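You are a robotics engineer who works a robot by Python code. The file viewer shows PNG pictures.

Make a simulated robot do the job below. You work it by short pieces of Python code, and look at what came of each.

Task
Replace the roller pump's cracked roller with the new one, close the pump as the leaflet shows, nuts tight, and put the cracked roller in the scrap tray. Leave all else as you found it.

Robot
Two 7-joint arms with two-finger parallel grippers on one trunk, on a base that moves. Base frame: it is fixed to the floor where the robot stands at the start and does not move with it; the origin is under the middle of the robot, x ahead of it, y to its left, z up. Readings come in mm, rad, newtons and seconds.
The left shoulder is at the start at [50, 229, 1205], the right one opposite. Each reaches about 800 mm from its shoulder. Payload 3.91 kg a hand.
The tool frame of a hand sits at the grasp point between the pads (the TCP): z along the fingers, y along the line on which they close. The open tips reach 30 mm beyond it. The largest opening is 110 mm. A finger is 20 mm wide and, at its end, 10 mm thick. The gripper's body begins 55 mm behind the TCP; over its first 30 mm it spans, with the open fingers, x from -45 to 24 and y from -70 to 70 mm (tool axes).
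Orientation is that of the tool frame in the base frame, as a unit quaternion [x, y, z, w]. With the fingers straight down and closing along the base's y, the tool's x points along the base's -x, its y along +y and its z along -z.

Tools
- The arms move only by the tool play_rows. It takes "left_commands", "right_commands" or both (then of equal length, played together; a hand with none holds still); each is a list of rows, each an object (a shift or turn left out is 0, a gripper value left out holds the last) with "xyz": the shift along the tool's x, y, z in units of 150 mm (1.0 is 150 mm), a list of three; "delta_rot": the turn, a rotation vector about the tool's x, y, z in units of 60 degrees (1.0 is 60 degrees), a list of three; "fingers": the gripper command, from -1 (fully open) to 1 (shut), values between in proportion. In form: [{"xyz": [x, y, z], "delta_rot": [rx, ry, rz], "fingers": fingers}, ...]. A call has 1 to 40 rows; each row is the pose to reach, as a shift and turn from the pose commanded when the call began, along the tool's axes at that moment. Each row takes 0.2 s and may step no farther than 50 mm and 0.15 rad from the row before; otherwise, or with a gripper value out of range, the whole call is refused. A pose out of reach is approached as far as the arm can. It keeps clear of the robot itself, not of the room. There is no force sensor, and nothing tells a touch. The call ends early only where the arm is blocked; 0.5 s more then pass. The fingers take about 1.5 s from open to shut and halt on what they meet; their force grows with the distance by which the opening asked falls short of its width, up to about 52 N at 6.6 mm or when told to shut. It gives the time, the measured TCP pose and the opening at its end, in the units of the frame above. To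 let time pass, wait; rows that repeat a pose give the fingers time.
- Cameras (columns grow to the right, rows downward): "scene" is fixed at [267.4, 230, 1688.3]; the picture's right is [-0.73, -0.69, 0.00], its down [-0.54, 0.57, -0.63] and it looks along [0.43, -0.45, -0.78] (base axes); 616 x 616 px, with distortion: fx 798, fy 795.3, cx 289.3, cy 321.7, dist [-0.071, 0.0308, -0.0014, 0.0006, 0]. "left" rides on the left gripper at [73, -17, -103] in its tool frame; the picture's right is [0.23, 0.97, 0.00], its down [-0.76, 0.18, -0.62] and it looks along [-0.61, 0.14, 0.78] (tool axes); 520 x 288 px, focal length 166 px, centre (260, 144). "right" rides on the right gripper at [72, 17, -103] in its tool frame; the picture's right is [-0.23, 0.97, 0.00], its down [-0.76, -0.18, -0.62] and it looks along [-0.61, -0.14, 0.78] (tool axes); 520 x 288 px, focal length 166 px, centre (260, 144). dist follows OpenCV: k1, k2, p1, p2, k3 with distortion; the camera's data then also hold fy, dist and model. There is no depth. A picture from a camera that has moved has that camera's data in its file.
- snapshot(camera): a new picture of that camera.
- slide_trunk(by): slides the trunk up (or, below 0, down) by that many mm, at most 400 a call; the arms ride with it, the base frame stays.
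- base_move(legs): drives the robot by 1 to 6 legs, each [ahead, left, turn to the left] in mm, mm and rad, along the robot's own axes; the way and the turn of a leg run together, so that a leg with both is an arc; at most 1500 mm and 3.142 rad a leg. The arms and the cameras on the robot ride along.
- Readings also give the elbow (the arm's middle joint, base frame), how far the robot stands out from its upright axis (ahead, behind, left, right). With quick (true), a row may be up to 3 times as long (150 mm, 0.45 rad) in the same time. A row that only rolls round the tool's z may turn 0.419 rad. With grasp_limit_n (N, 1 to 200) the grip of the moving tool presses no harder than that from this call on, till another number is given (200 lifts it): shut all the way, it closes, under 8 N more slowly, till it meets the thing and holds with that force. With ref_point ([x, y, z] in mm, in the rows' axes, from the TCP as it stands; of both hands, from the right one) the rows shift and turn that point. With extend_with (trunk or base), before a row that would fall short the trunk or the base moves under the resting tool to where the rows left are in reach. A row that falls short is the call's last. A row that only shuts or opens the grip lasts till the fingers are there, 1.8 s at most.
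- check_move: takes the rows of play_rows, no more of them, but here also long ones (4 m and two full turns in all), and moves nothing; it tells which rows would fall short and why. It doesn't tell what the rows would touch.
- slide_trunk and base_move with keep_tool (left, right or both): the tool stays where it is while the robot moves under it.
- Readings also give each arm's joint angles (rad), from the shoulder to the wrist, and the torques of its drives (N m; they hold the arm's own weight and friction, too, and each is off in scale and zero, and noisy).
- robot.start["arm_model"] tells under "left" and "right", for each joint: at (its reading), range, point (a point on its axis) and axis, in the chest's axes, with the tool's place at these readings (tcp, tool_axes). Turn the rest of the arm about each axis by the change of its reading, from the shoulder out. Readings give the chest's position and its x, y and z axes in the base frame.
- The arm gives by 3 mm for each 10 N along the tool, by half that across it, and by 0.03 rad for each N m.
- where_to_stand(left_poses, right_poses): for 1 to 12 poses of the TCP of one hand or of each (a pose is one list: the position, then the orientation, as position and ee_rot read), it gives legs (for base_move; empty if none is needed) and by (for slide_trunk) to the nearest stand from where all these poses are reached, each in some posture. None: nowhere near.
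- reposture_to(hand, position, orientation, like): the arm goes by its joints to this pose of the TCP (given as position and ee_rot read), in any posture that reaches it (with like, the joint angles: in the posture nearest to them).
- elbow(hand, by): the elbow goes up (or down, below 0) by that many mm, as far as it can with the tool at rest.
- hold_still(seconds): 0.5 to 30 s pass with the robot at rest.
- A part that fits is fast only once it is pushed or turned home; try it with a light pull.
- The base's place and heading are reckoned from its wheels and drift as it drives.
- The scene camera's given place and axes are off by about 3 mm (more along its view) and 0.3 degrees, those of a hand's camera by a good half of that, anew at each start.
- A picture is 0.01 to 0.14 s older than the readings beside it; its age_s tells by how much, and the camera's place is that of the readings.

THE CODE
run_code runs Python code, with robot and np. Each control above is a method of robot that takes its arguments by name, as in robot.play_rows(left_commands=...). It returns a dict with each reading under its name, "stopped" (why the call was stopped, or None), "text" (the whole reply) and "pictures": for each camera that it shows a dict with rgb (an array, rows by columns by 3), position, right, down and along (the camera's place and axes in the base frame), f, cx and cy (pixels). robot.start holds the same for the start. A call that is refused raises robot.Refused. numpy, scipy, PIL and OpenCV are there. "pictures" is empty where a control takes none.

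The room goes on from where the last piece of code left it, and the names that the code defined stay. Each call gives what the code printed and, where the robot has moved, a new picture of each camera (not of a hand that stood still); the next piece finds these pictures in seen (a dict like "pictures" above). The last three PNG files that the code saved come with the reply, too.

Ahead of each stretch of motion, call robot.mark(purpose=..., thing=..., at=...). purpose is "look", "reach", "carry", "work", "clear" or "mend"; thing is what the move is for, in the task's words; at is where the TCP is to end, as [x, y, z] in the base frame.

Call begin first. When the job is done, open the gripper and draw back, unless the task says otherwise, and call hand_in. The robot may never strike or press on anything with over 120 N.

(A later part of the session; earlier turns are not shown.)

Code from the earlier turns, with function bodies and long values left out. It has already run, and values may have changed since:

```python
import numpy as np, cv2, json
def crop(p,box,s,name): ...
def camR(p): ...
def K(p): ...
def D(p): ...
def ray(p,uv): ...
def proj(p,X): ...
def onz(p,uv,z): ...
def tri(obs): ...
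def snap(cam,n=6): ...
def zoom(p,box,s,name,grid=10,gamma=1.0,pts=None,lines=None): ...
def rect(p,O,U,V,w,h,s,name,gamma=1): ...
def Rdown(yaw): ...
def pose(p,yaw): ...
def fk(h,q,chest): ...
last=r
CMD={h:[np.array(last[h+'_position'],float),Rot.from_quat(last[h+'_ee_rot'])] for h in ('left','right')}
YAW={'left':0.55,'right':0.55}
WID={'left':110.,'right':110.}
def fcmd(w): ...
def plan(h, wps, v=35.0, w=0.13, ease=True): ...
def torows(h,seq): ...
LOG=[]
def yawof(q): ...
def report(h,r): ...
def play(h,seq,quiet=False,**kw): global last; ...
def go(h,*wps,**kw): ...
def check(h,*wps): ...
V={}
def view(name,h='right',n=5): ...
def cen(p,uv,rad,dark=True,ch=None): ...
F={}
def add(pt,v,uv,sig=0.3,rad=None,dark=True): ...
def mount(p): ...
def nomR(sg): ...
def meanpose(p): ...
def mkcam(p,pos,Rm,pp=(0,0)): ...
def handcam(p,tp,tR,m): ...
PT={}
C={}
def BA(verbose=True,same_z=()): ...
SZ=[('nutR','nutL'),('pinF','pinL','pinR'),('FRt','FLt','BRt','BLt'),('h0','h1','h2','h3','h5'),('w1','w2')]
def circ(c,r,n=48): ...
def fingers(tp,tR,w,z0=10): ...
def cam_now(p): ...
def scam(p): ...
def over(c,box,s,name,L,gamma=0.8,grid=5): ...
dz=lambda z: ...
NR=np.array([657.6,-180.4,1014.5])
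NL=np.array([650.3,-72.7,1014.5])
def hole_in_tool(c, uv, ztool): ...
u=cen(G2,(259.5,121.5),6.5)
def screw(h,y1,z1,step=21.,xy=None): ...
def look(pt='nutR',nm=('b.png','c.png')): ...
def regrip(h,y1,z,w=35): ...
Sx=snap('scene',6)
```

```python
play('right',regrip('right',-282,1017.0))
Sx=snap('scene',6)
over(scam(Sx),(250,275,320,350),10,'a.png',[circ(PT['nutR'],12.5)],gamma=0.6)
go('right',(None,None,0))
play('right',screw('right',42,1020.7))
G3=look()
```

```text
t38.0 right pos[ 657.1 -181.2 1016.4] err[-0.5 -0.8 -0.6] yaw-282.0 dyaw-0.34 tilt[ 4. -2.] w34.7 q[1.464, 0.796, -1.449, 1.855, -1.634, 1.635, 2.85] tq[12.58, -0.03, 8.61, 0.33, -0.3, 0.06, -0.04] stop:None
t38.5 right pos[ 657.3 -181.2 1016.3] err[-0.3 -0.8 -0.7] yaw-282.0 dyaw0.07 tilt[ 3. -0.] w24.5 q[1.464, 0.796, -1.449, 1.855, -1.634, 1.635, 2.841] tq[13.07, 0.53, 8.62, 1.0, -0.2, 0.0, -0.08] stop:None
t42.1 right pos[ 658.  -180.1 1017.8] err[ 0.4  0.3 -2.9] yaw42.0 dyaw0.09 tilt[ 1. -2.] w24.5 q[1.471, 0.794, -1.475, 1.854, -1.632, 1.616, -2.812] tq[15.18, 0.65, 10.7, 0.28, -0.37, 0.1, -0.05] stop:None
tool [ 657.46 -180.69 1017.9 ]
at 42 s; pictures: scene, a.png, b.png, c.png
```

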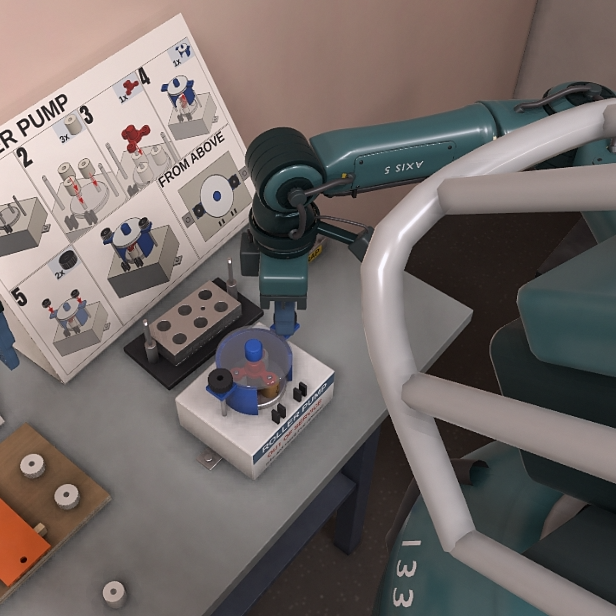

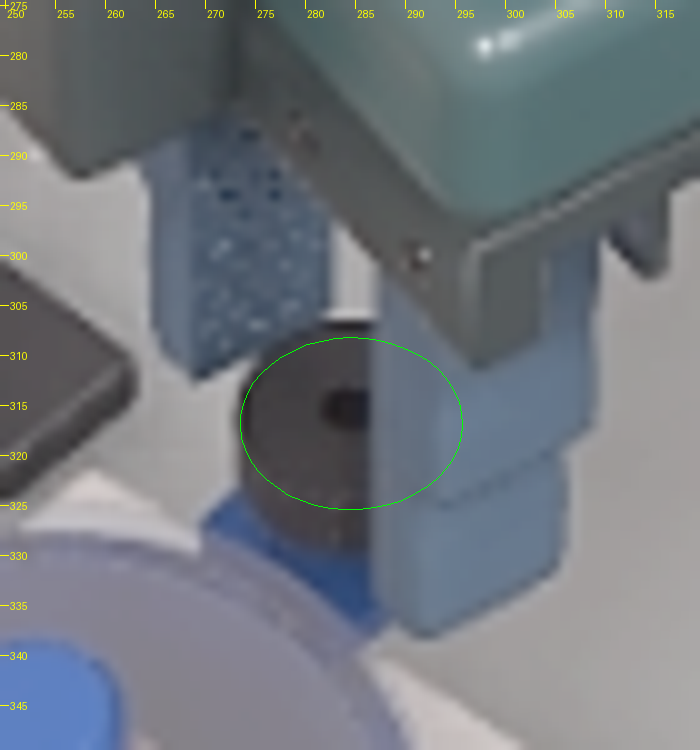

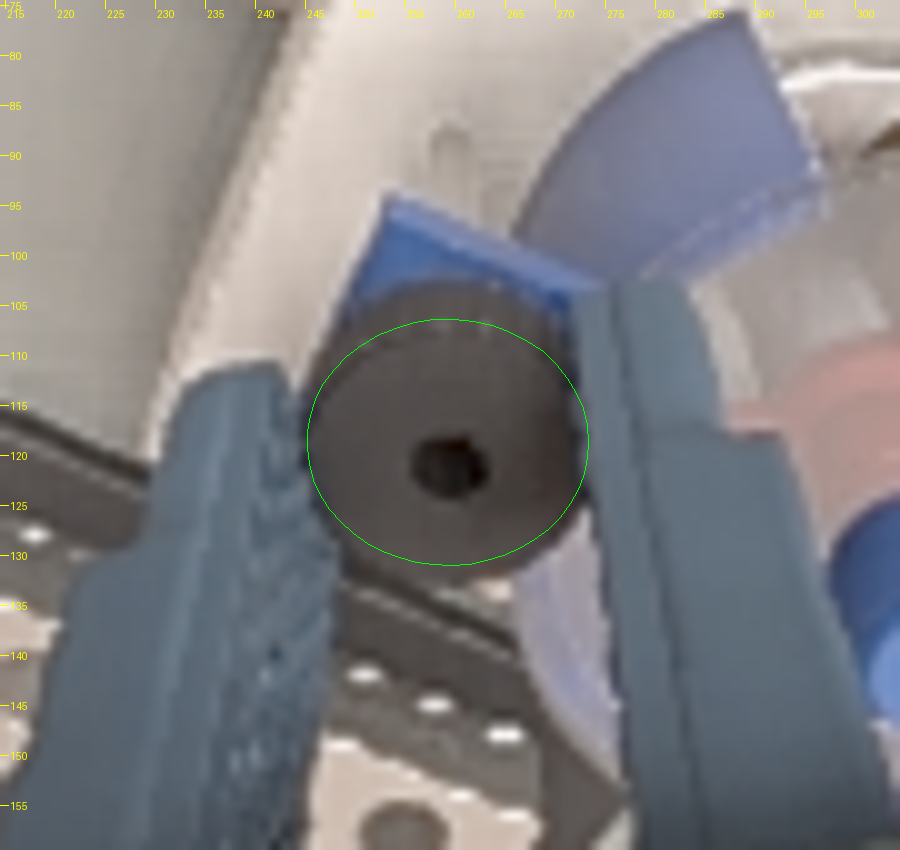

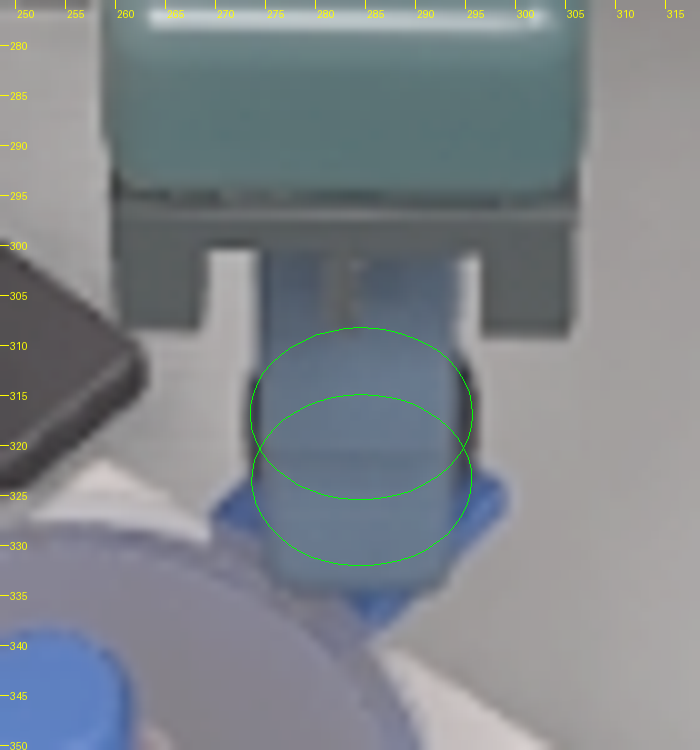

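```python
play('right',regrip('right',-282,1018.0))
go('right',(None,None,0))
play('right',screw('right',42,1021.7))
G3=look()
```

```text
t46.0 right pos[ 657.6 -181.5 1016.9] err[ 0.  -1.1 -1.1] yaw-282.0 dyaw0.07 tilt[4. 1.] w34.4 q[1.372, 0.785, -1.339, 1.855, -1.682, 1.693, 2.834] tq[12.79, 0.18, 8.72, 1.4, -0.29, 0.08, -0.04] stop:None
t46.5 right pos[ 657.8 -181.5 1016.9] err[ 0.2 -1.1 -1.1] yaw-282.0 dyaw-0.02 tilt[4. 1.] w24.5 q[1.372, 0.785, -1.339, 1.855, -1.682, 1.693, 2.836] tq[12.68, 0.65, 8.06, 1.11, -0.18, 0.06, -0.06] stop:None
t50.2 right pos[ 657.1 -180.7 1020.6] err[-0.5 -0.3 -1.1] yaw42.0 dyaw0.20 tilt[-3.  1.] w24.5 q[1.447, 0.796, -1.442, 1.852, -1.641, 1.634, -2.819] tq[12.78, 0.18, 8.5, 0.97, -0.2, 0.07, -0.06] stop:None
tool [ 657.44 -180.87 1021.22]
at 50 s; pictures: scene, right, b.png, c.png
```

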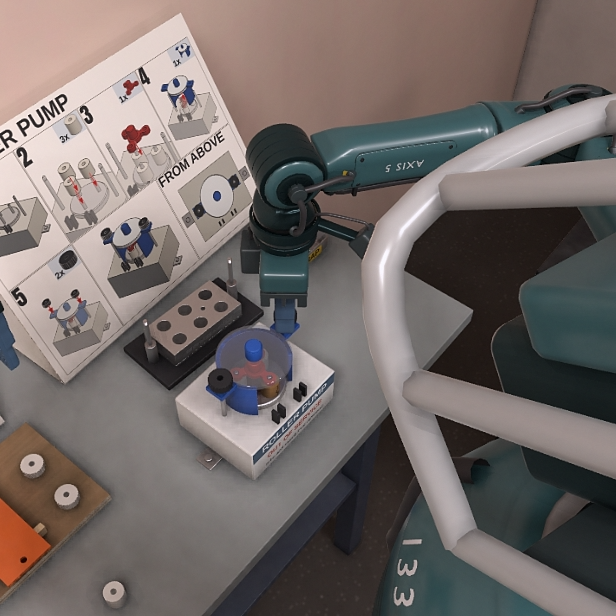

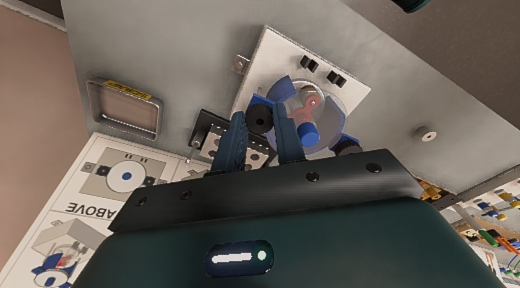

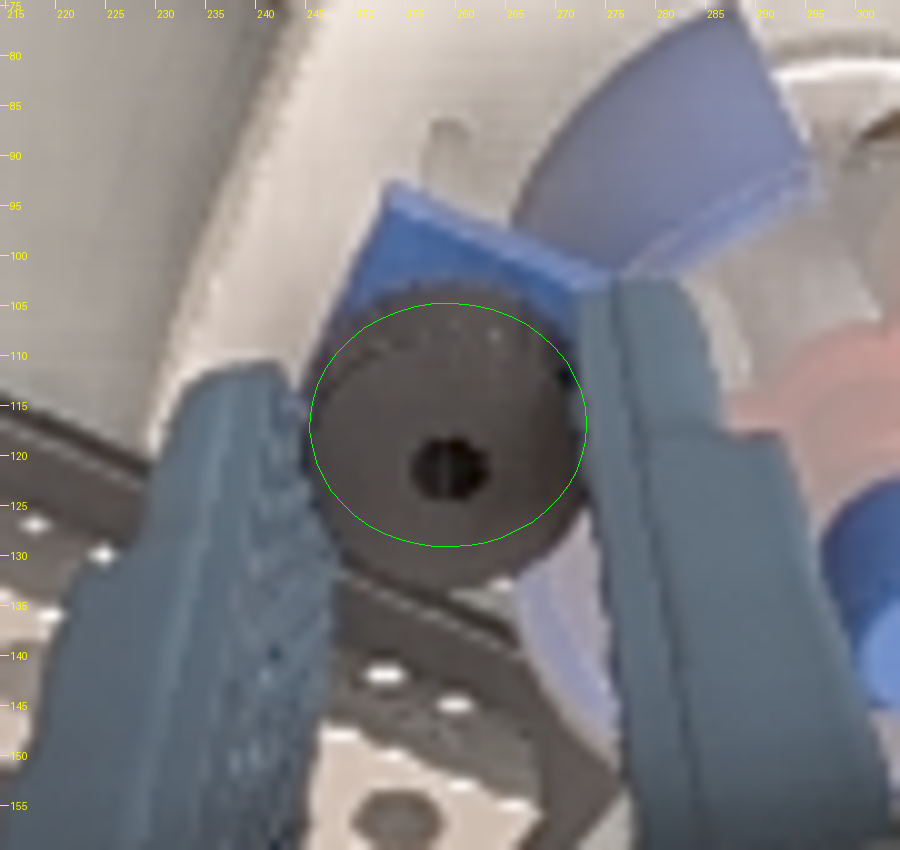

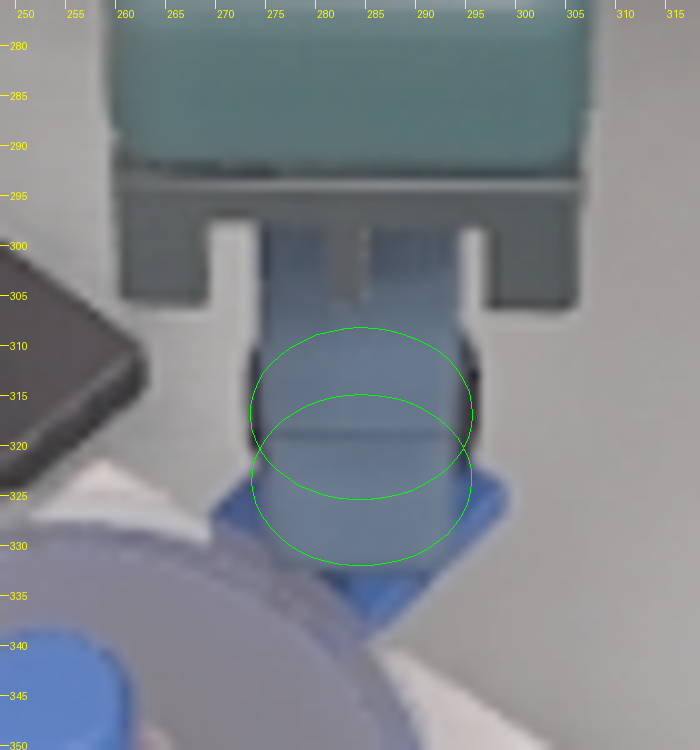

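```python
from scipy.optimize import minimize_scalar
def zat(c,xy,uv): 
    return minimize_scalar(lambda z:np.sum((proj(c,[xy[0],xy[1],z])-uv)**2),bounds=(700,1100),method='bounded').x
print('table',zat(C['S'],PT['FLt'],(254.2,479.8)),zat(C['S'],PT['BLt'],(179.3,424.7)),zat(C['R4'],PT['FRt'],(293.2,46.2)),zat(C['R4'],PT['BRt'],(219.5,70.2)))
def path(h,pts,y1=None,w1=None,rad=30,v=40,v0=12,v1=8,acc=12,yspan=(0.1,0.85),wspan=(0.1,0.7),maxrot=0.14):
    """rounded polyline from the commanded pose, eased, with yaw and width blended on the way"""
    P_=[CMD[h][0].copy()]+[np.array(p,float) for p in pts]; Q=[P_[0]]
    rads=rad if isinstance(rad,(list,tuple)) else [rad]*len(P_)
    for i in range(1,len(P_)-1):
        a,b,c=P_[i-1],P_[i],P_[i+1]; la,lc=np.linalg.norm(a-b),np.linalg.norm(c-b)
        ra=min(rads[i-1],la*(0.95 if i==1 else .5)); rc=min(rads[i-1],lc*(0.95 if i==len(P_)-2 else .5))
        A=b+(a-b)/la*ra; B=b+(c-b)/lc*rc
        Q+=[(1-t)**2*A+2*t*(1-t)*b+t*t*B for t in np.linspace(0,1,12)]
    Q=np.array(Q+[P_[-1]]); s=np.r_[0,np.cumsum(np.linalg.norm(np.diff(Q,axis=0),axis=1))]; Lt=s[-1]
    y0=YAW[h]; y1=y0 if y1 is None else y1; w0=WID[h]; w1=w0 if w1 is None else w1
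    rate=abs(np.radians(y1-y0))/(Lt*(yspan[1]-yspan[0]))
    ss=np.linspace(0,Lt,2000)
    vv=np.minimum(v,np.minimum(np.sqrt(v0**2+2*acc*ss),np.sqrt(v1**2+2*acc*0.6*(Lt-ss))))
    if rate>0: vv=np.where((ss>=Lt*yspan[0])&(ss<=Lt*yspan[1]),np.minimum(vv,maxrot/rate),vv)
    tt=np.r_[0,np.cumsum(np.diff(ss)/vv[1:])]; n=int(np.ceil(tt[-1])); out=[]
    for i in range(1,n+1):
        si=np.interp(tt[-1]*i/n,tt,ss); f=si/Lt
        out.append((np.array([np.interp(si,s,Q[:,k]) for k in range(3)]),y0+(y1-y0)*np.clip((f-yspan[0])/(yspan[1]-yspan[0]),0,1),w0+(w1-w0)*np.clip((f-wspan[0])/(wspan[1]-wspan[0]),0,1)))
    return out
def chk(h,seq): print(len(seq),robot.check_move(**{h+'_commands':torows(h,seq[:40])})['text'])
TR=np.array([722,-290,892.])
seq=path('right',[[657.6,-180.4,1062],[722,-290,1040],TR],y1=10,rad=[22,50],v0=8,v1=5,yspan=(0.15,0.7))
chk('right',seq); print(np.array([s[0] for s in seq]).round(0))
cc=cam_now(G3); print([onz(cc,uv,860).round(0) for uv in [(88,80),(161,104),(89,128)]])
```

```text
table 862.312085668183 861.1477384769313 861.5002957494364 864.2586247765901
11 every row is in reach
[[ 658. -180. 1035.]
 [ 661. -187. 1057.]
 [ 679. -216. 1055.]
 [ 698. -248. 1048.]
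 [ 715. -278. 1032.]
 [ 722. -290.  997.]
 [ 722. -290.  963.]
 [ 722. -290.  936.]
 [ 722. -290.  914.]
 [ 722. -290.  900.]
 [ 722. -290.  892.]]
[array([ 796., -410.,  860.]), array([ 783., -304.,  860.]), array([ 900., -415.,  860.])]
at 50 s; pictures: scene
```

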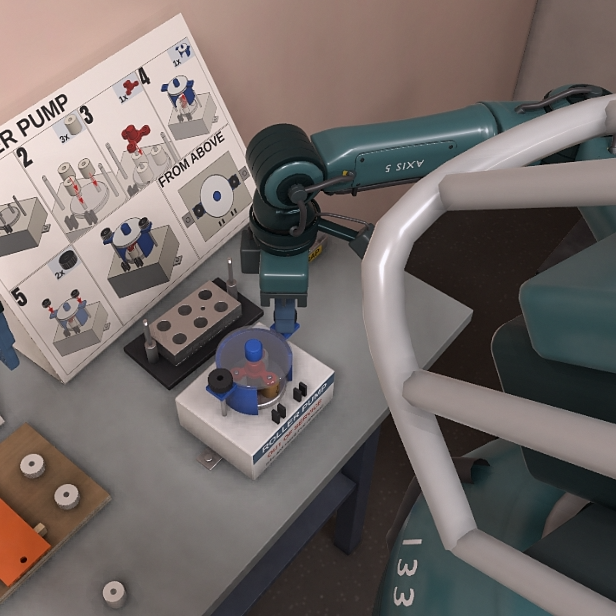

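```python
TR=np.array([715,-295,893.])
robot.mark(purpose="carry",thing="right nut",at=TR.tolist())
seq=path('right',[[657.6,-180.4,1062],[715,-295,1040],TR],y1=10,rad=[18,50],v0=4,v1=3,acc=6,yspan=(0.15,0.7))
play('right',seq)
G=view('g'); del V['g']; print(meanpose(G)[0])
Sx=snap('scene',6)
zoom(Sx,(250,230,380,350),8,'a.png',gamma=0.8)
zoom(G,(215,75,305,160),10,'b.png',gamma=0.6)
```

```text
t53.4 right pos[ 714.9 -294.3  896.5] err[-0.1  0.7  3.5] yaw10.0 dyaw0.33 tilt[ 0. -2.] w24.5 q[1.269, 0.878, -1.531, 1.485, -1.749, 1.365, -2.688] tq[10.34, 1.28, 6.28, 0.46, -0.35, -0.18, -0.1] stop:None
[ 714.88509064 -294.87416121  895.70124167]
at 53 s; pictures: scene, right, a.png, b.png
```

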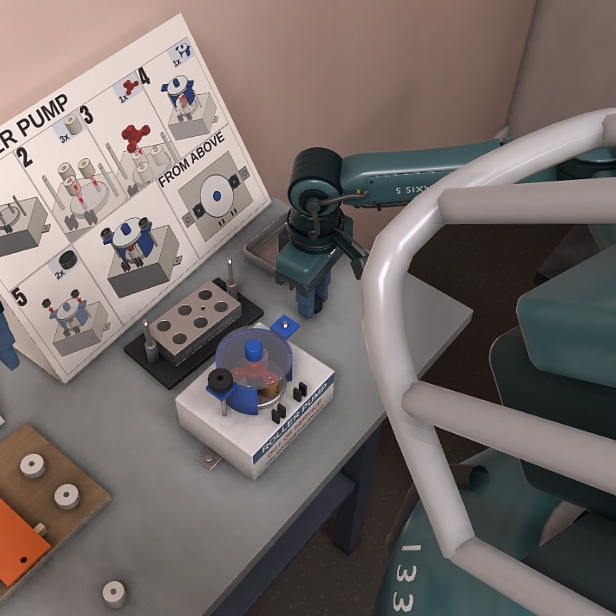

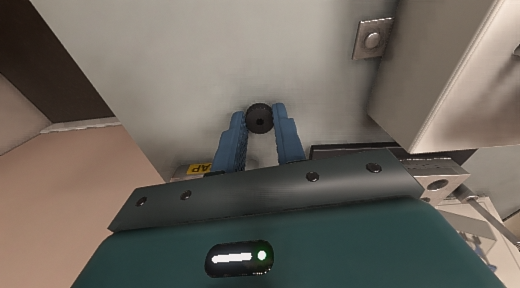

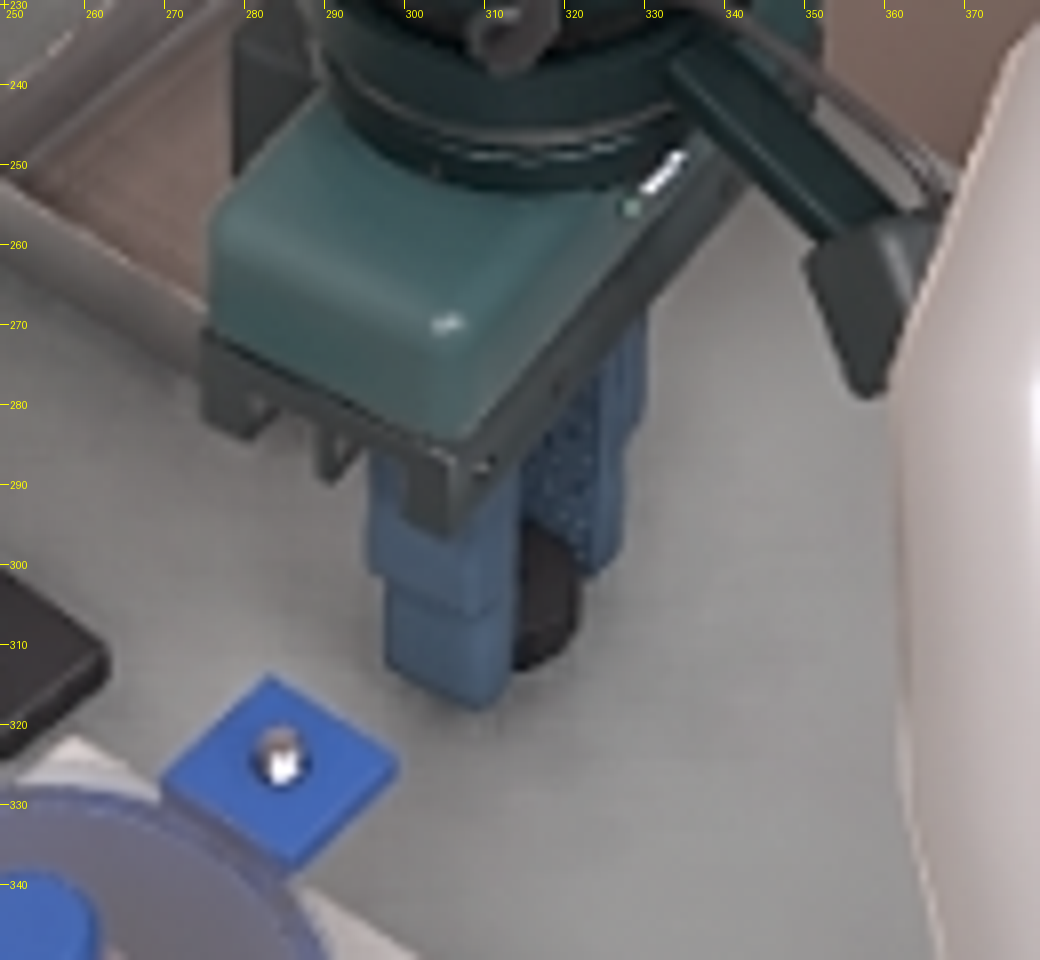

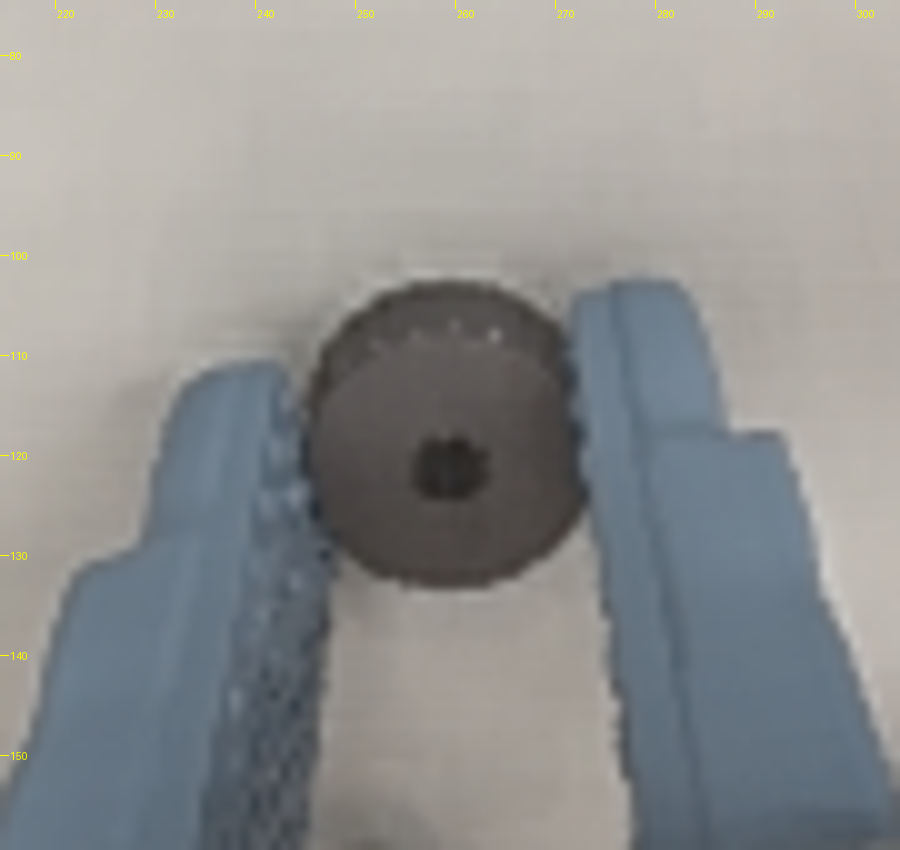

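```python
TRz=896.2
robot.mark(purpose="clear",thing="right nut",at=[715,-295,930])
go('right',([715,-295,896],None,0),(None,None,36))
Sx=snap('scene',4); G=view('g'); del V['g']; print('nut in hand view',cen(G,(259.5,121.5),6.5))
robot.mark(purpose="reach",thing="left nut",at=NL.tolist())
seq=path('right',[[715,-295,1050],[650.3,-72.7,1065],NL+dz(14)],y1=-262,rad=[70,30],v0=6,v1=5,acc=9,yspan=(0.1,0.9),maxrot=0.37)
chk('right',seq)
play('right',seq)
R5=view('R5'); S5=snap('scene',6)
c=cam_now(R5)
over(c,(215,75,305,160),10,'b.png',[circ(PT['nutL'],12.5)],gamma=0.6)
zoom(S5,(250,270,345,350),10,'a.png',gamma=0.8)
u=cen(R5,proj(c,PT['nutL']),6); print(u,onz(c,u,993.6))
```

```text
t54.1 right pos[ 714.8 -294.3  896.2] err[-0.2  0.7  0.2] yaw10.0 dyaw0.33 tilt[ 0. -2.] w35.7 q[1.271, 0.88, -1.531, 1.487, -1.749, 1.367, -2.686] tq[13.55, 3.04, 8.45, 1.66, -0.26, 0.05, 0.0] stop:None
nut in hand view (np.float64(259.59), np.float64(121.86))
19 every row is in reach
Traceback (most recent call last):
  File "code27", line 9, in <module>
    play('right',seq)
    ~~~~^^^^^^^^^^^^^
  File "code9", line 36, in play
    r=robot.play_rows(**{h+'_commands':torows(h,part)},**kw); last=r
Refused: row 3 steps farther than a row can; nothing moved
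at 54 s; pictures: scene, right
```

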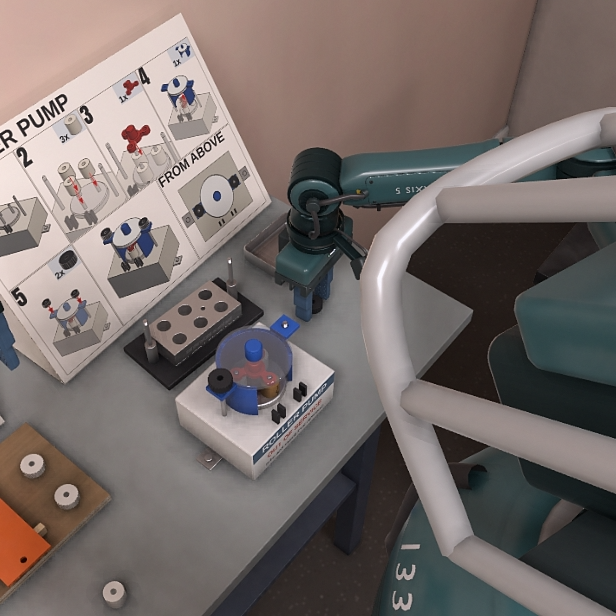

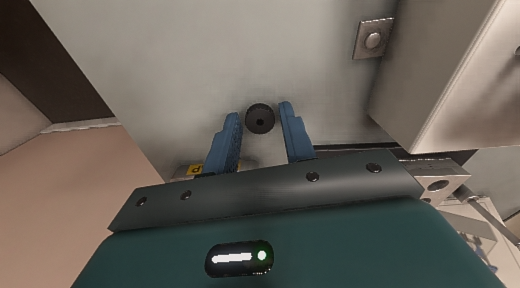

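```python
seq=path('right',[[715,-295,1050],[650.3,-72.7,1065],NL+dz(14)],y1=-262,rad=[70,30],v0=6,v1=5,acc=9,yspan=(0.07,0.985),maxrot=0.145)
chk('right',seq)
play('right',seq)
R5=view('R5'); S5=snap('scene',6)
c=cam_now(R5)
over(c,(215,75,305,160),10,'b.png',[circ(PT['nutL'],12.5)],gamma=0.6)
zoom(S5,(250,270,345,350),10,'a.png',gamma=0.8)
u=cen(R5,proj(c,PT['nutL']),6); print(u,onz(c,u,993.6))
```

```text
36 every row is in reach
t61.7 right pos[ 649.6  -72.8 1025.8] err[-0.7 -0.1 -2.7] yaw-262.0 dyaw-0.30 tilt[-1. -2.] w35.7 q[1.463, 0.487, -1.414, 1.766, -1.644, 1.693, 2.71] tq[13.46, -0.39, 8.35, 0.59, -0.33, 0.01, -0.05] stop:None
(np.float64(259.03), np.float64(114.49)) [649.59581124 -73.33363705 993.6       ]
at 62 s; pictures: scene, right, b.png, a.png
```

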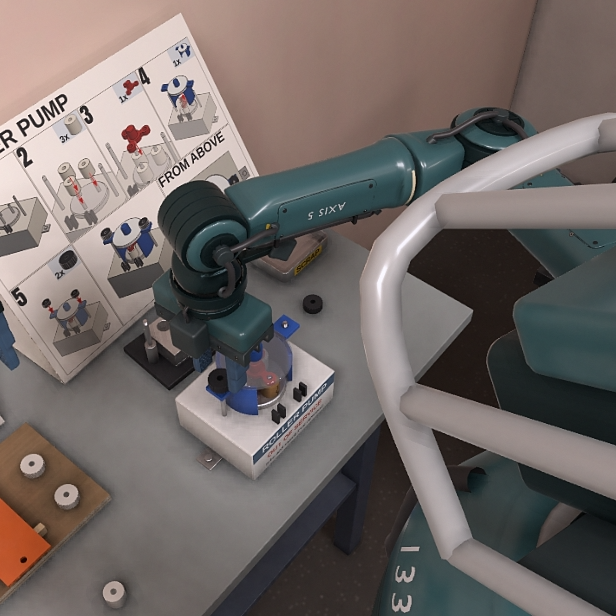

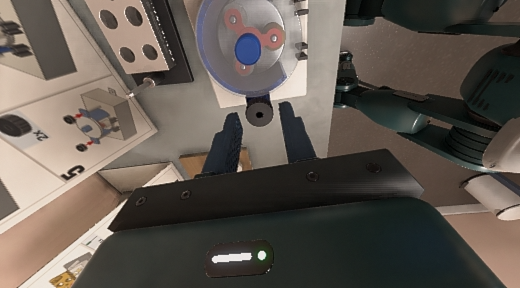

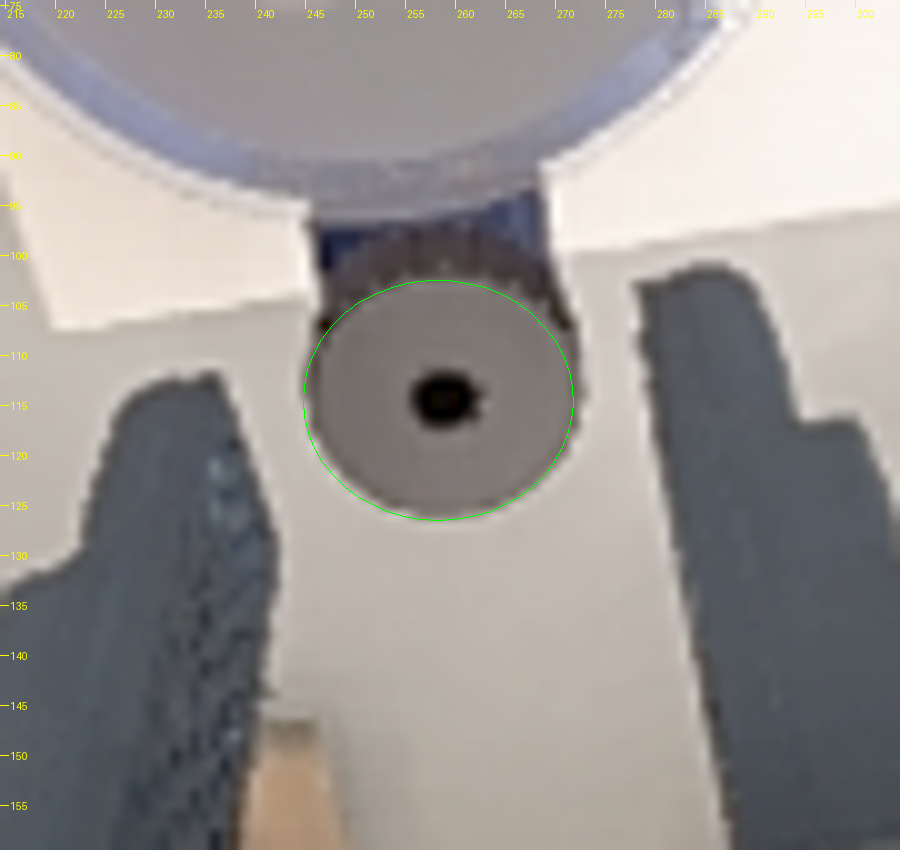

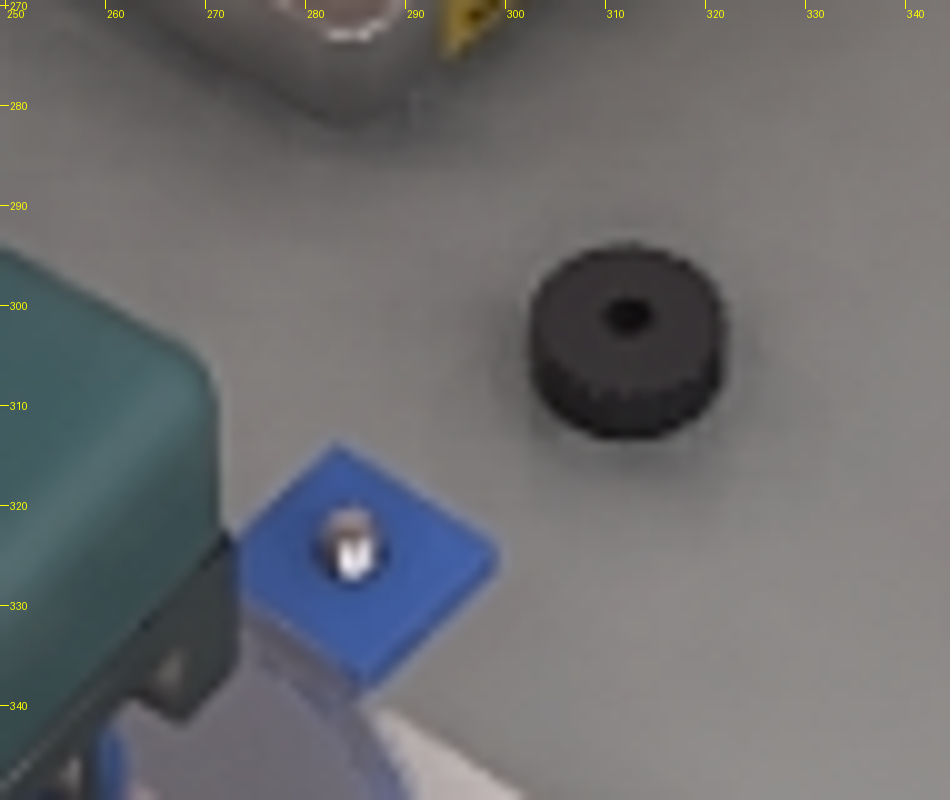

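```python
print(meanpose(R5)[0], R5['position'], last['chest position'],[ (l[4]['chest position'],(np.array(l[4]['right_position'])-l[1]).round(1)) for l in LOG[-8:]])
print(last['text'])
c=cam_now(R5)
for k in ['knob','pinF','pinL','h0','h1','h2','h3','h5','BLt']: print(k,proj(c,PT[k]).round(1))
zoom(R5,(190,0,320,110),9,'a.png',gamma=0.9,grid=5,pts=[proj(c,PT[k]) for k in ['knob','pinF','pinL','pinR','BLt']])
zoom(R5,(90,0,200,100),9,'b.png',gamma=0.9,grid=5,pts=[proj(c,PT[k]) for k in ['h0','h1','h2','h3','h5']])
u=cen(S5,(312.2,301),4.5); print(u,zat(C['S'],[715,-294.8],u),onz(C['S'],u,876))
```

```text
[ 649.62056942  -73.14123795 1026.05401334] [ 642.7 -147.3 1130.1] [209.9, 0.8, 1209.8] [([209.4, 0.4, 1211.3], array([-0.3, -0.8, -0.7])), ([209.4, 0.4, 1216.6], array([ 0.4,  0.3, -2.9])), ([208.9, 0.2, 1213.6], array([ 0. , -1.1, -1.1])), ([208.9, 0.2, 1213.6], array([ 0.2, -1.1, -1.1])), ([209.4, 0.8, 1220.0], array([-0.5, -0.3, -1.1])), ([208.6, 1.7, 1213.0], array([-0.1,  0.7,  3.5])), ([209.5, -0.4, 1212.9], array([-0.2,  0.7,  0.2])), ([209.9, 0.8, 1209.8], array([-0.7, -0.1, -2.7]))]
t: 61.7
left_position: [723.7, 161.0, 1155.9]
left_ee_rot: [-0.005, 1.0, -0.001, -0.001]
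left_width: 110.3
left_joint angles: [2.051, 0.511, -1.88, 1.407, -1.152, 1.583, -2.311]
left_joint torques: [15.52, 1.55, 5.94, -2.98, 0.06, 0.02, -0.08]
left_elbow: [505.3, 367.7, 1330.7]
right_position: [649.6, -72.8, 1025.8]
right_ee_rot: [0.753, -0.658, 0.0, 0.001]
right_width: 35.7
right_joint angles: [1.463, 0.487, -1.414, 1.766, -1.644, 1.693, 2.71]
right_joint torques: [13.46, -0.39, 8.35, 0.59, -0.33, 0.01, -0.05]
right_elbow: [546.9, -355.5, 1185.2]
right joints allow a turn about the tool's z of: [0.349, -5.585]
trunk travel left (down, up): [-433.0, 70.0]
robot x, y, heading: [212.0, -0.5, 0.011]
stands out: [565.0, 295.0, 435.0, 417.0]
chest position: [209.9, 0.8, 1209.8]
chest axes: [[0.9999, 0.0103, 0.0], [-0.0103, 0.9999, 0.0], [0.0, 0.0, 1.0]]
knob [245.9  50.6]
pinF [273.2  38.1]
pinL [241.9  66.7]
h0 [108.7  -3.8]
h1 [111.2 -29.8]
h2 [132.1  16. ]
h3 [148.5  52.1]
h5 [106.7  19.2]
BLt [218.6 107.9]
(np.float64(312.41), np.float64(301.23)) 875.8165901612078 [ 715.33820673 -294.30600651  876.        ]
at 62 s; pictures: a.png, b.png
```

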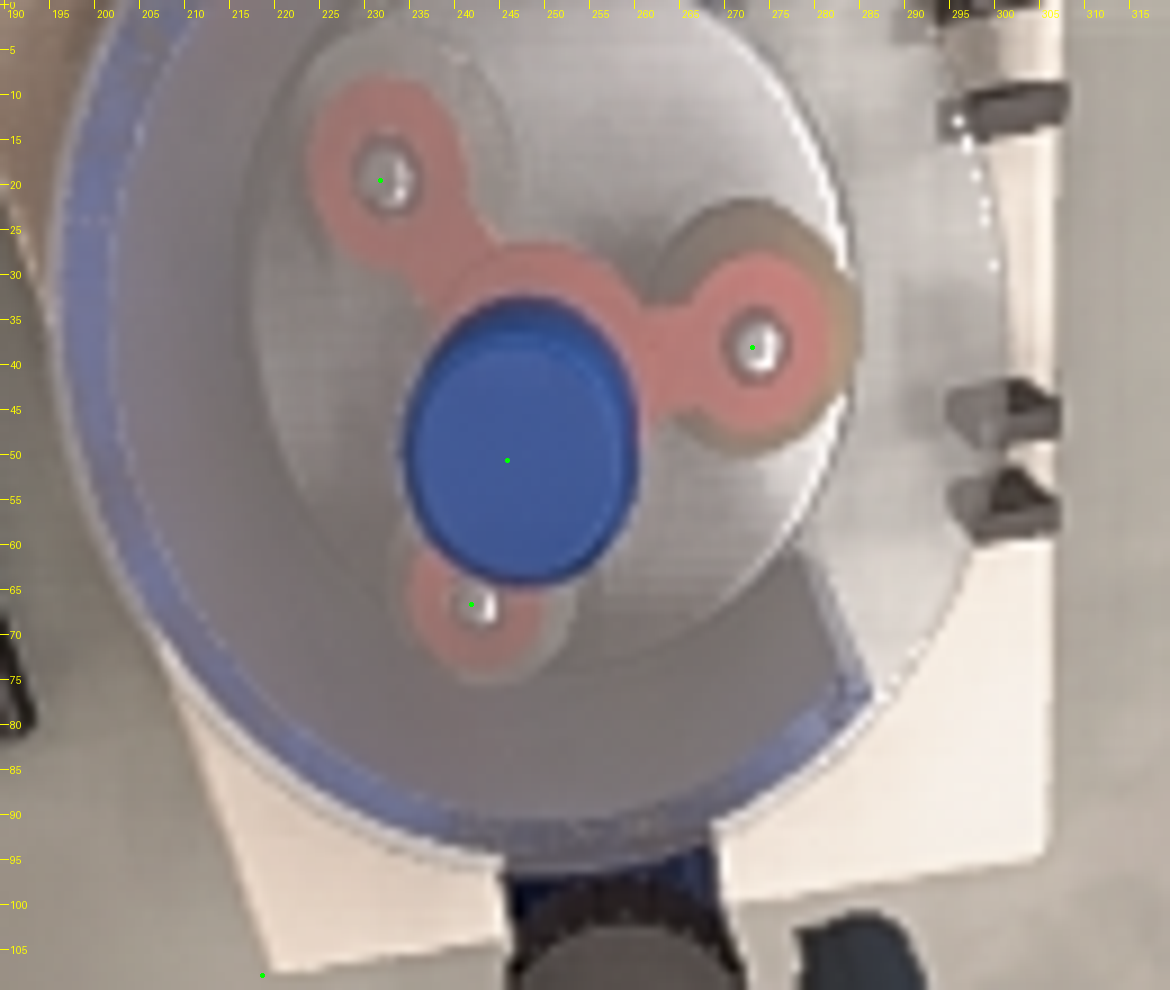

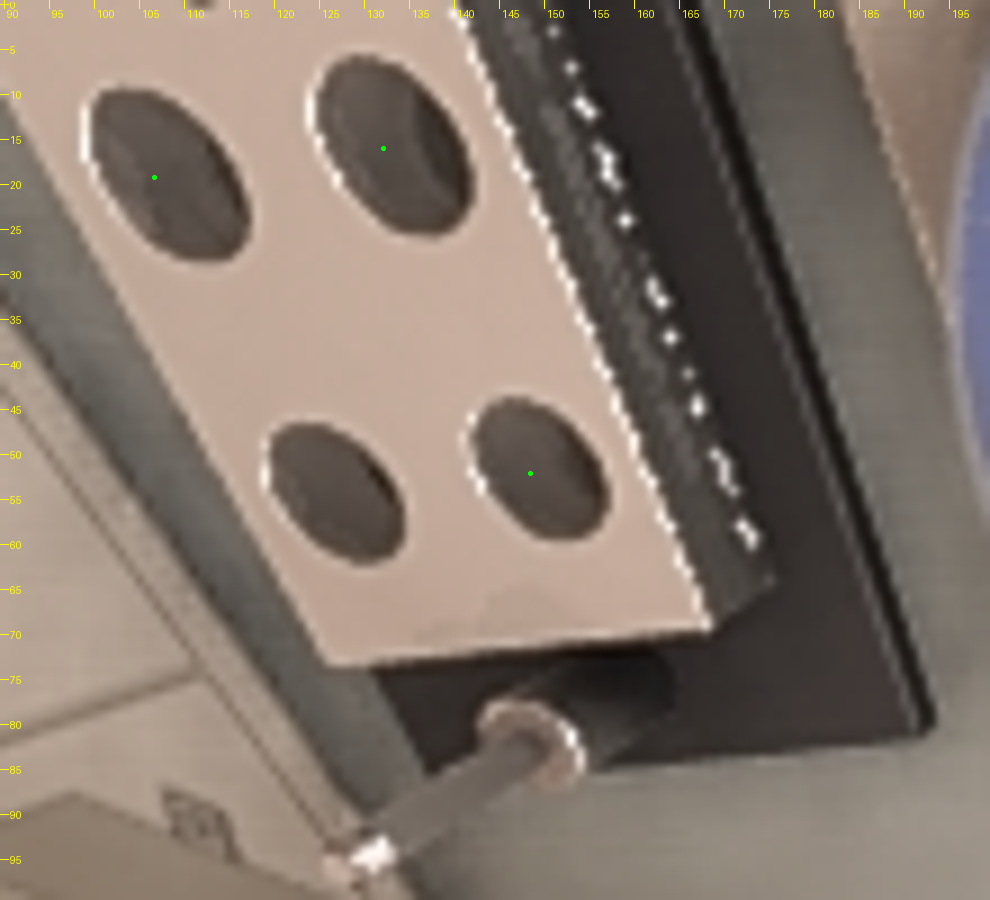

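```python
for a in [('nutL','R5',(259.03,114.49),.15),('knob','R5',(247.3,49.8),.6),('pinF','R5',(273.8,38.0),.3),('pinR','R5',(232.6,19.0),.3),('pinL','R5',(242.6,66.5),.4),('BLt','R5',(219.6,107.6),.5),('FLt','R5',(305.9,94.6),.5),('h3','R5',(149.5,51.7),.4),('h2','R5',(133.3,15.7),.5),('h5','R5',(108.2,19.0),.5)]: add(*a)
BA(same_z=SZ)
NL=np.array([PT['nutL'][0],PT['nutL'][1],1015.3])
go('right',(NL,-271,35,5))
```

```text
cost 18.3 n 116 scene [-1.4 -3.1  2.   0.5 -1.1 -1.6] mR [ 0.4  0.2 -0.9 -0.7 -1.6  2.4] [0.4 0.3 1.4 1.6 1.5 1.7] mL [ 0.1  0.2  1.  -0.  -1.2 -1.1]
BLt [707.7 -48.6 919.7] [0.6 0.6 1.8]
BRt [ 717.8 -196.3  919.7] [0.5 0.5 1.8]
FLt [589.9 -57.2 919.9] [0.5 0.6 1.8]
FRt [ 599.6 -204.3  919.7] [0.4 0.4 1.8]
h0 [ 799.1 -174.7  896.4] [0.7 0.4 1.8]
h1 [ 784.2 -192.6  896.3] [0.7 0.4 1.9]
h2 [ 784.  -156.7  896.3] [0.7 0.4 1.8]
h3 [ 783.9 -120.7  896.4] [0.7 0.4 1.8]
h5 [ 814.1 -156.5  896.4] [0.7 0.5 1.8]
knob [ 653.7 -126.7  996.3] [0.3 0.3 1.6]
new [597.2 140.5 880.7] [0.7 1.  2.1]
nutL [650.1 -72.8 993.5] [0.3 0.4 1.6]
nutR [ 657.5 -180.4  993.6] [0.2 0.2 1.6]
pinF [ 631.6 -127.8  955.3] [0.3 0.3 1.7]
pinL [ 663.2 -106.7  955.4] [0.3 0.3 1.7]
pinR [ 665.9 -144.5  955.3] [0.3 0.3 1.7]
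w1 [717.8 107.9 888. ] [0.7 0.9 2. ]
w2 [777.5 112.  888. ] [0.9 1.  2. ]
t62.5 right pos[ 649.9  -74.1 1013.5] err[-0.2 -1.3 -1.8] yaw-271.0 dyaw0.19 tilt[-1. -1.] w35.7 q[1.438, 0.489, -1.424, 1.765, -1.67, 1.677, 2.859] tq[13.77, 0.32, 8.57, 1.0, -0.28, -0.03, 0.05] stop:None
at 63 s; pictures: scene, right
```

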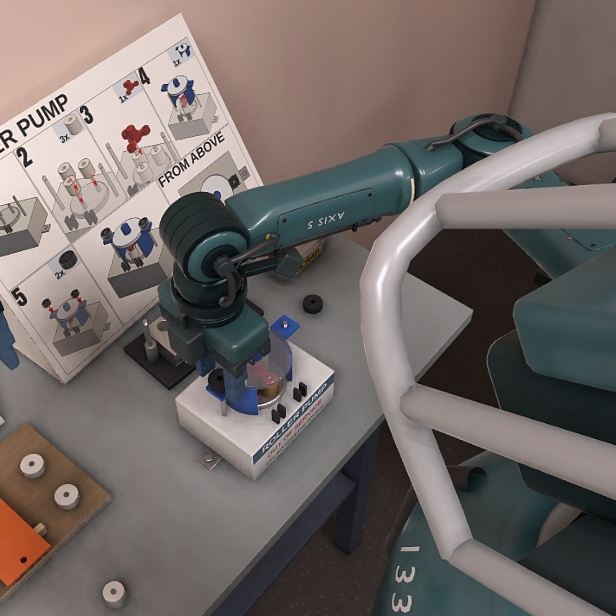

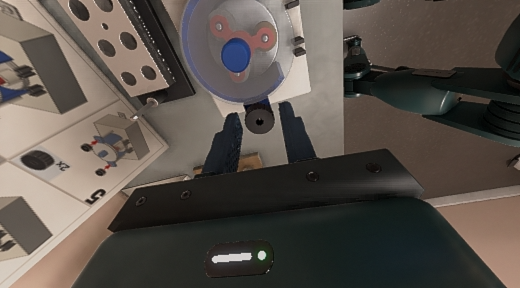

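```python
G=view('g'); del V['g']; mp=meanpose(G)[0]; print(mp, hole_in_tool(G,cen(G,(259.5,121.5),6.5),20.2))
CMD['right'][0]=CMD['right'][0]+np.array([-0.2,-0.6,-1.8])
robot.mark(purpose="work",thing="left nut",at=[650.1,-72.8,1018])
xyL=PT['nutL'][:2].copy(); z=1013.6
for k in range(4):
    if k: 
        play('right',regrip('right',-271,z),quiet=True)
    go('right',(None,None,0),quiet=True)
    s=screw('right',52,z+1.2,xy=xyL,step=22)
    if k==0: s=[(s[0][0],-265,0)]+s
    play('right',s); z+=0.95
G3=look('nutL')
```

```text
[ 650.32781845  -73.38967886 1013.52470888] [-4.27471223e-01  6.64410794e-03  2.02000000e+01]
t67.4 right pos[ 650.1  -73.4 1015.5] err[ 0.  -0.6  0.7] yaw52.0 dyaw-0.30 tilt[-6. -1.] w24.3 q[1.511, 0.494, -1.522, 1.765, -1.614, 1.602, -2.766] tq[15.96, -1.69, 10.92, 1.44, -0.05, 0.02, 0.06] stop:None
t75.7 right pos[ 651.   -73.1 1018. ] err[ 0.9 -0.3  2.2] yaw52.0 dyaw0.05 tilt[3. 4.] w24.1 q[1.511, 0.494, -1.513, 1.766, -1.618, 1.607, -2.772] tq[13.19, -0.22, 8.65, 2.03, 0.07, 0.08, -0.1] stop:None
t84.0 right pos[ 650.4  -73.8 1019.2] err[ 0.3 -1.   2.5] yaw52.0 dyaw0.11 tilt[6. 5.] w24.1 q[1.517, 0.497, -1.513, 1.772, -1.614, 1.606, -2.77] tq[13.46, -0.72, 8.04, 2.13, 0.21, 0.15, -0.07] stop:None
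t92.7 right pos[ 651.4  -71.  1019.1] err[1.3 1.8 1.4] yaw52.0 dyaw0.36 tilt[-4.  0.] w23.8 q[1.513, 0.496, -1.518, 1.765, -1.614, 1.604, -2.775] tq[13.07, 0.53, 8.48, 1.62, -0.11, 0.38, -0.05] stop:None
tool [ 650.93  -71.41 1018.51]
at 93 s; pictures: scene, right, b.png, c.png
```

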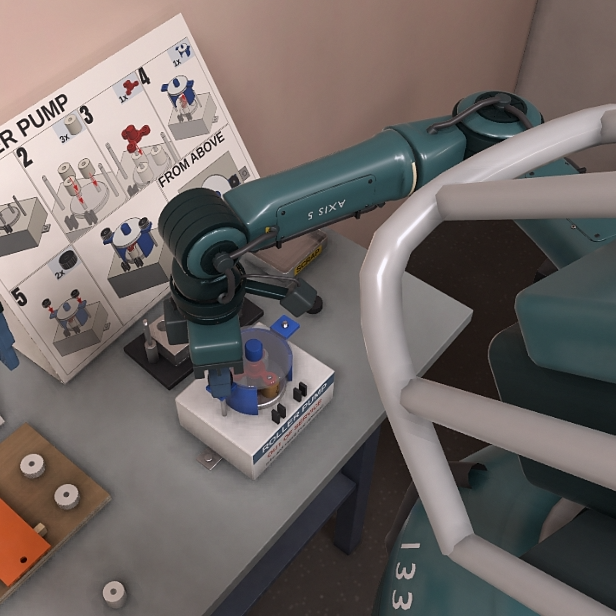

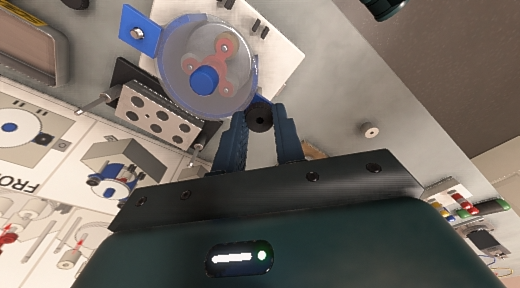

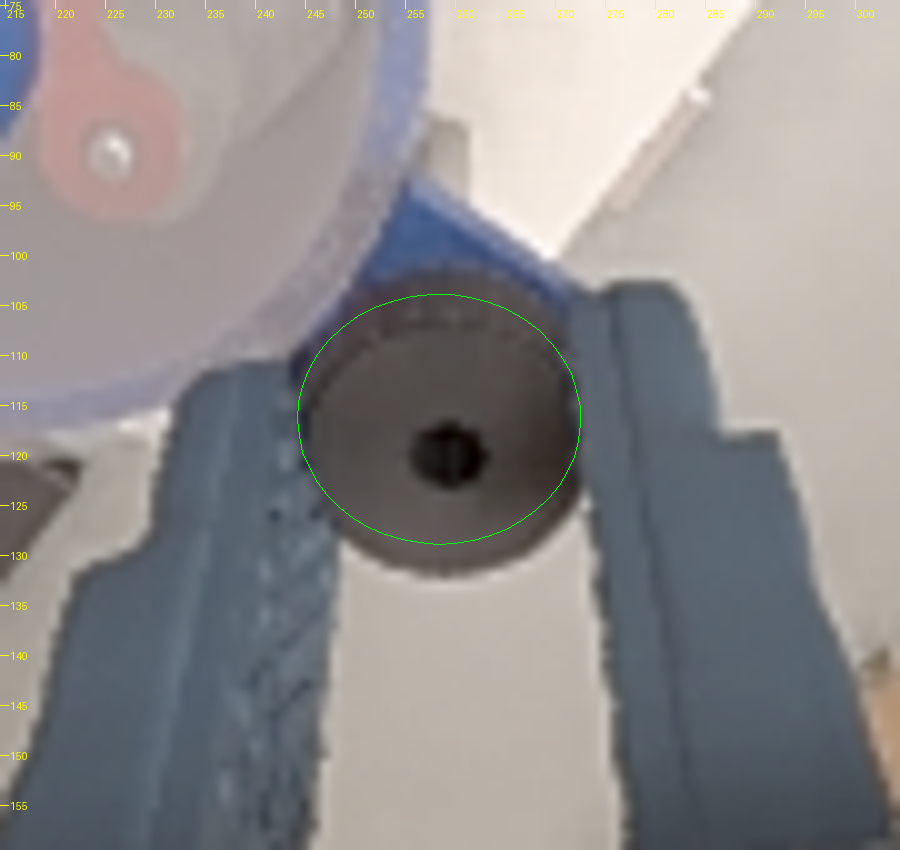

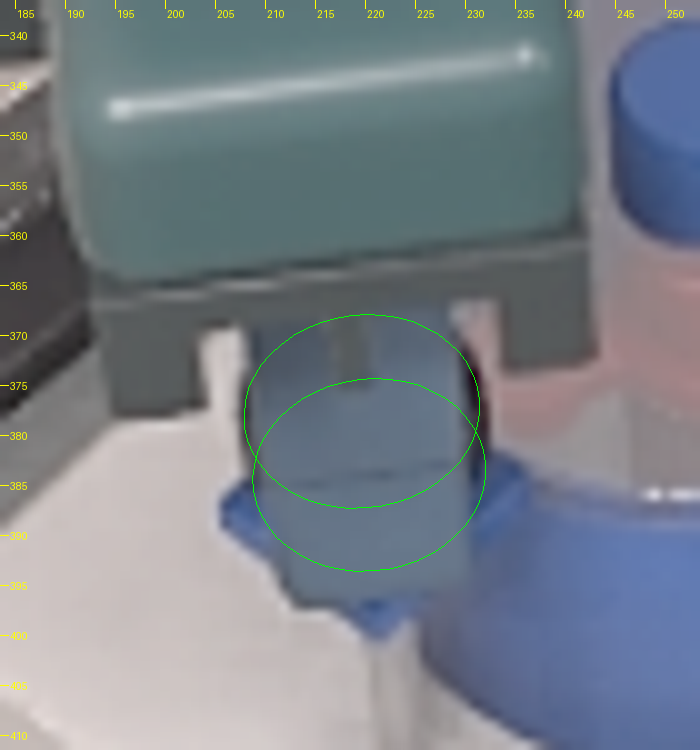

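```python
CMD['right'][0]=CMD['right'][0]+np.array([0.2,0.6,1.8])
for l in LOG[-13:]: print(l[2],l[3],(np.array(l[4]['right_position'])-l[1]).round(1),l[4]['chest position'],l[4]['right_width'])
s=[(CMD['right'][0].copy(),52,35)]; WID['right']=35; s+=screw('right',-271,1017.8,xy=xyL,step=22)
play('right',s)
G=view('g'); del V['g']; print(meanpose(G)[0], hole_in_tool(G,cen(G,(259.5,121.5),6.5),20.2))
go('right',(None,None,0))
play('right',screw('right',52,1022,xy=xyL,step=22))
G3=look('nutL')
```

```text
-262.0 36.0 [-0.7 -0.1 -2.7] [209.9, 0.8, 1209.8] 35.7
-271.0 35.0 [-0.2 -1.3 -1.8] [210.0, 0.8, 1209.7] 35.7
-271.0 0.0 [ 0.3 -0.7  0. ] [210.0, 0.8, 1209.7] 24.3
52.0 0.0 [ 0.  -0.6  0.7] [208.2, 0.2, 1213.2] 24.3
-271.0 35 [-1.3  0.8  3.2] [209.3, 0.5, 1213.4] 35.4
-271.0 0.0 [0.8 1.6 2.6] [209.7, 0.5, 1213.4] 24.1
52.0 0.0 [ 0.9 -0.3  2.2] [209.6, -0.0, 1213.9] 24.1
-271.0 35 [-0.1 -0.5  2.4] [209.3, 0.1, 1214.0] 35.3
-271.0 0.0 [ 0.2 -0.6  2.4] [209.4, -0.0, 1214.0] 24.1
52.0 0.0 [ 0.3 -1.   2.5] [209.4, 0.3, 1212.8] 24.1
-271.0 35 [-0.5  1.   0.9] [208.9, 1.9, 1209.9] 35.1
-271.0 0.0 [-0.2  1.   0.8] [209.0, 1.9, 1209.9] 24.2
52.0 0.0 [1.3 1.8 1.4] [209.3, 1.2, 1214.4] 23.8
t96.7 right pos[ 649.5  -73.6 1017.3] err[-0.6 -0.8 -0.5] yaw-271.0 dyaw-0.13 tilt[0. 3.] w34.8 q[1.456, 0.492, -1.44, 1.766, -1.656, 1.665, 2.864] tq[14.14, -0.84, 8.83, 0.53, -0.3, 0.02, 0.04] stop:None
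[ 650.27460745  -73.17837434 1017.01043155] [-0.70409426 -0.093575   20.2       ]
t97.2 right pos[ 649.7  -73.4 1017.2] err[-0.4 -0.6 -0.6] yaw-271.0 dyaw-0.13 tilt[0. 3.] w24.0 q[1.456, 0.49, -1.44, 1.766, -1.656, 1.665, 2.866] tq[13.93, 0.12, 8.35, 0.78, -0.21, 0.09, -0.04] stop:None
t100.7 right pos[ 648.6  -74.3 1021.1] err[-1.5 -1.5 -0.9] yaw52.0 dyaw0.05 tilt[ 3. -1.] w24.0 q[1.51, 0.497, -1.511, 1.773, -1.621, 1.613, -2.766] tq[13.55, 0.32, 9.06, 0.16, -0.22, 0.01, -0.09] stop:None
tool [ 648.56  -74.45 1021.73]
at 101 s; pictures: scene, b.png, c.png
```

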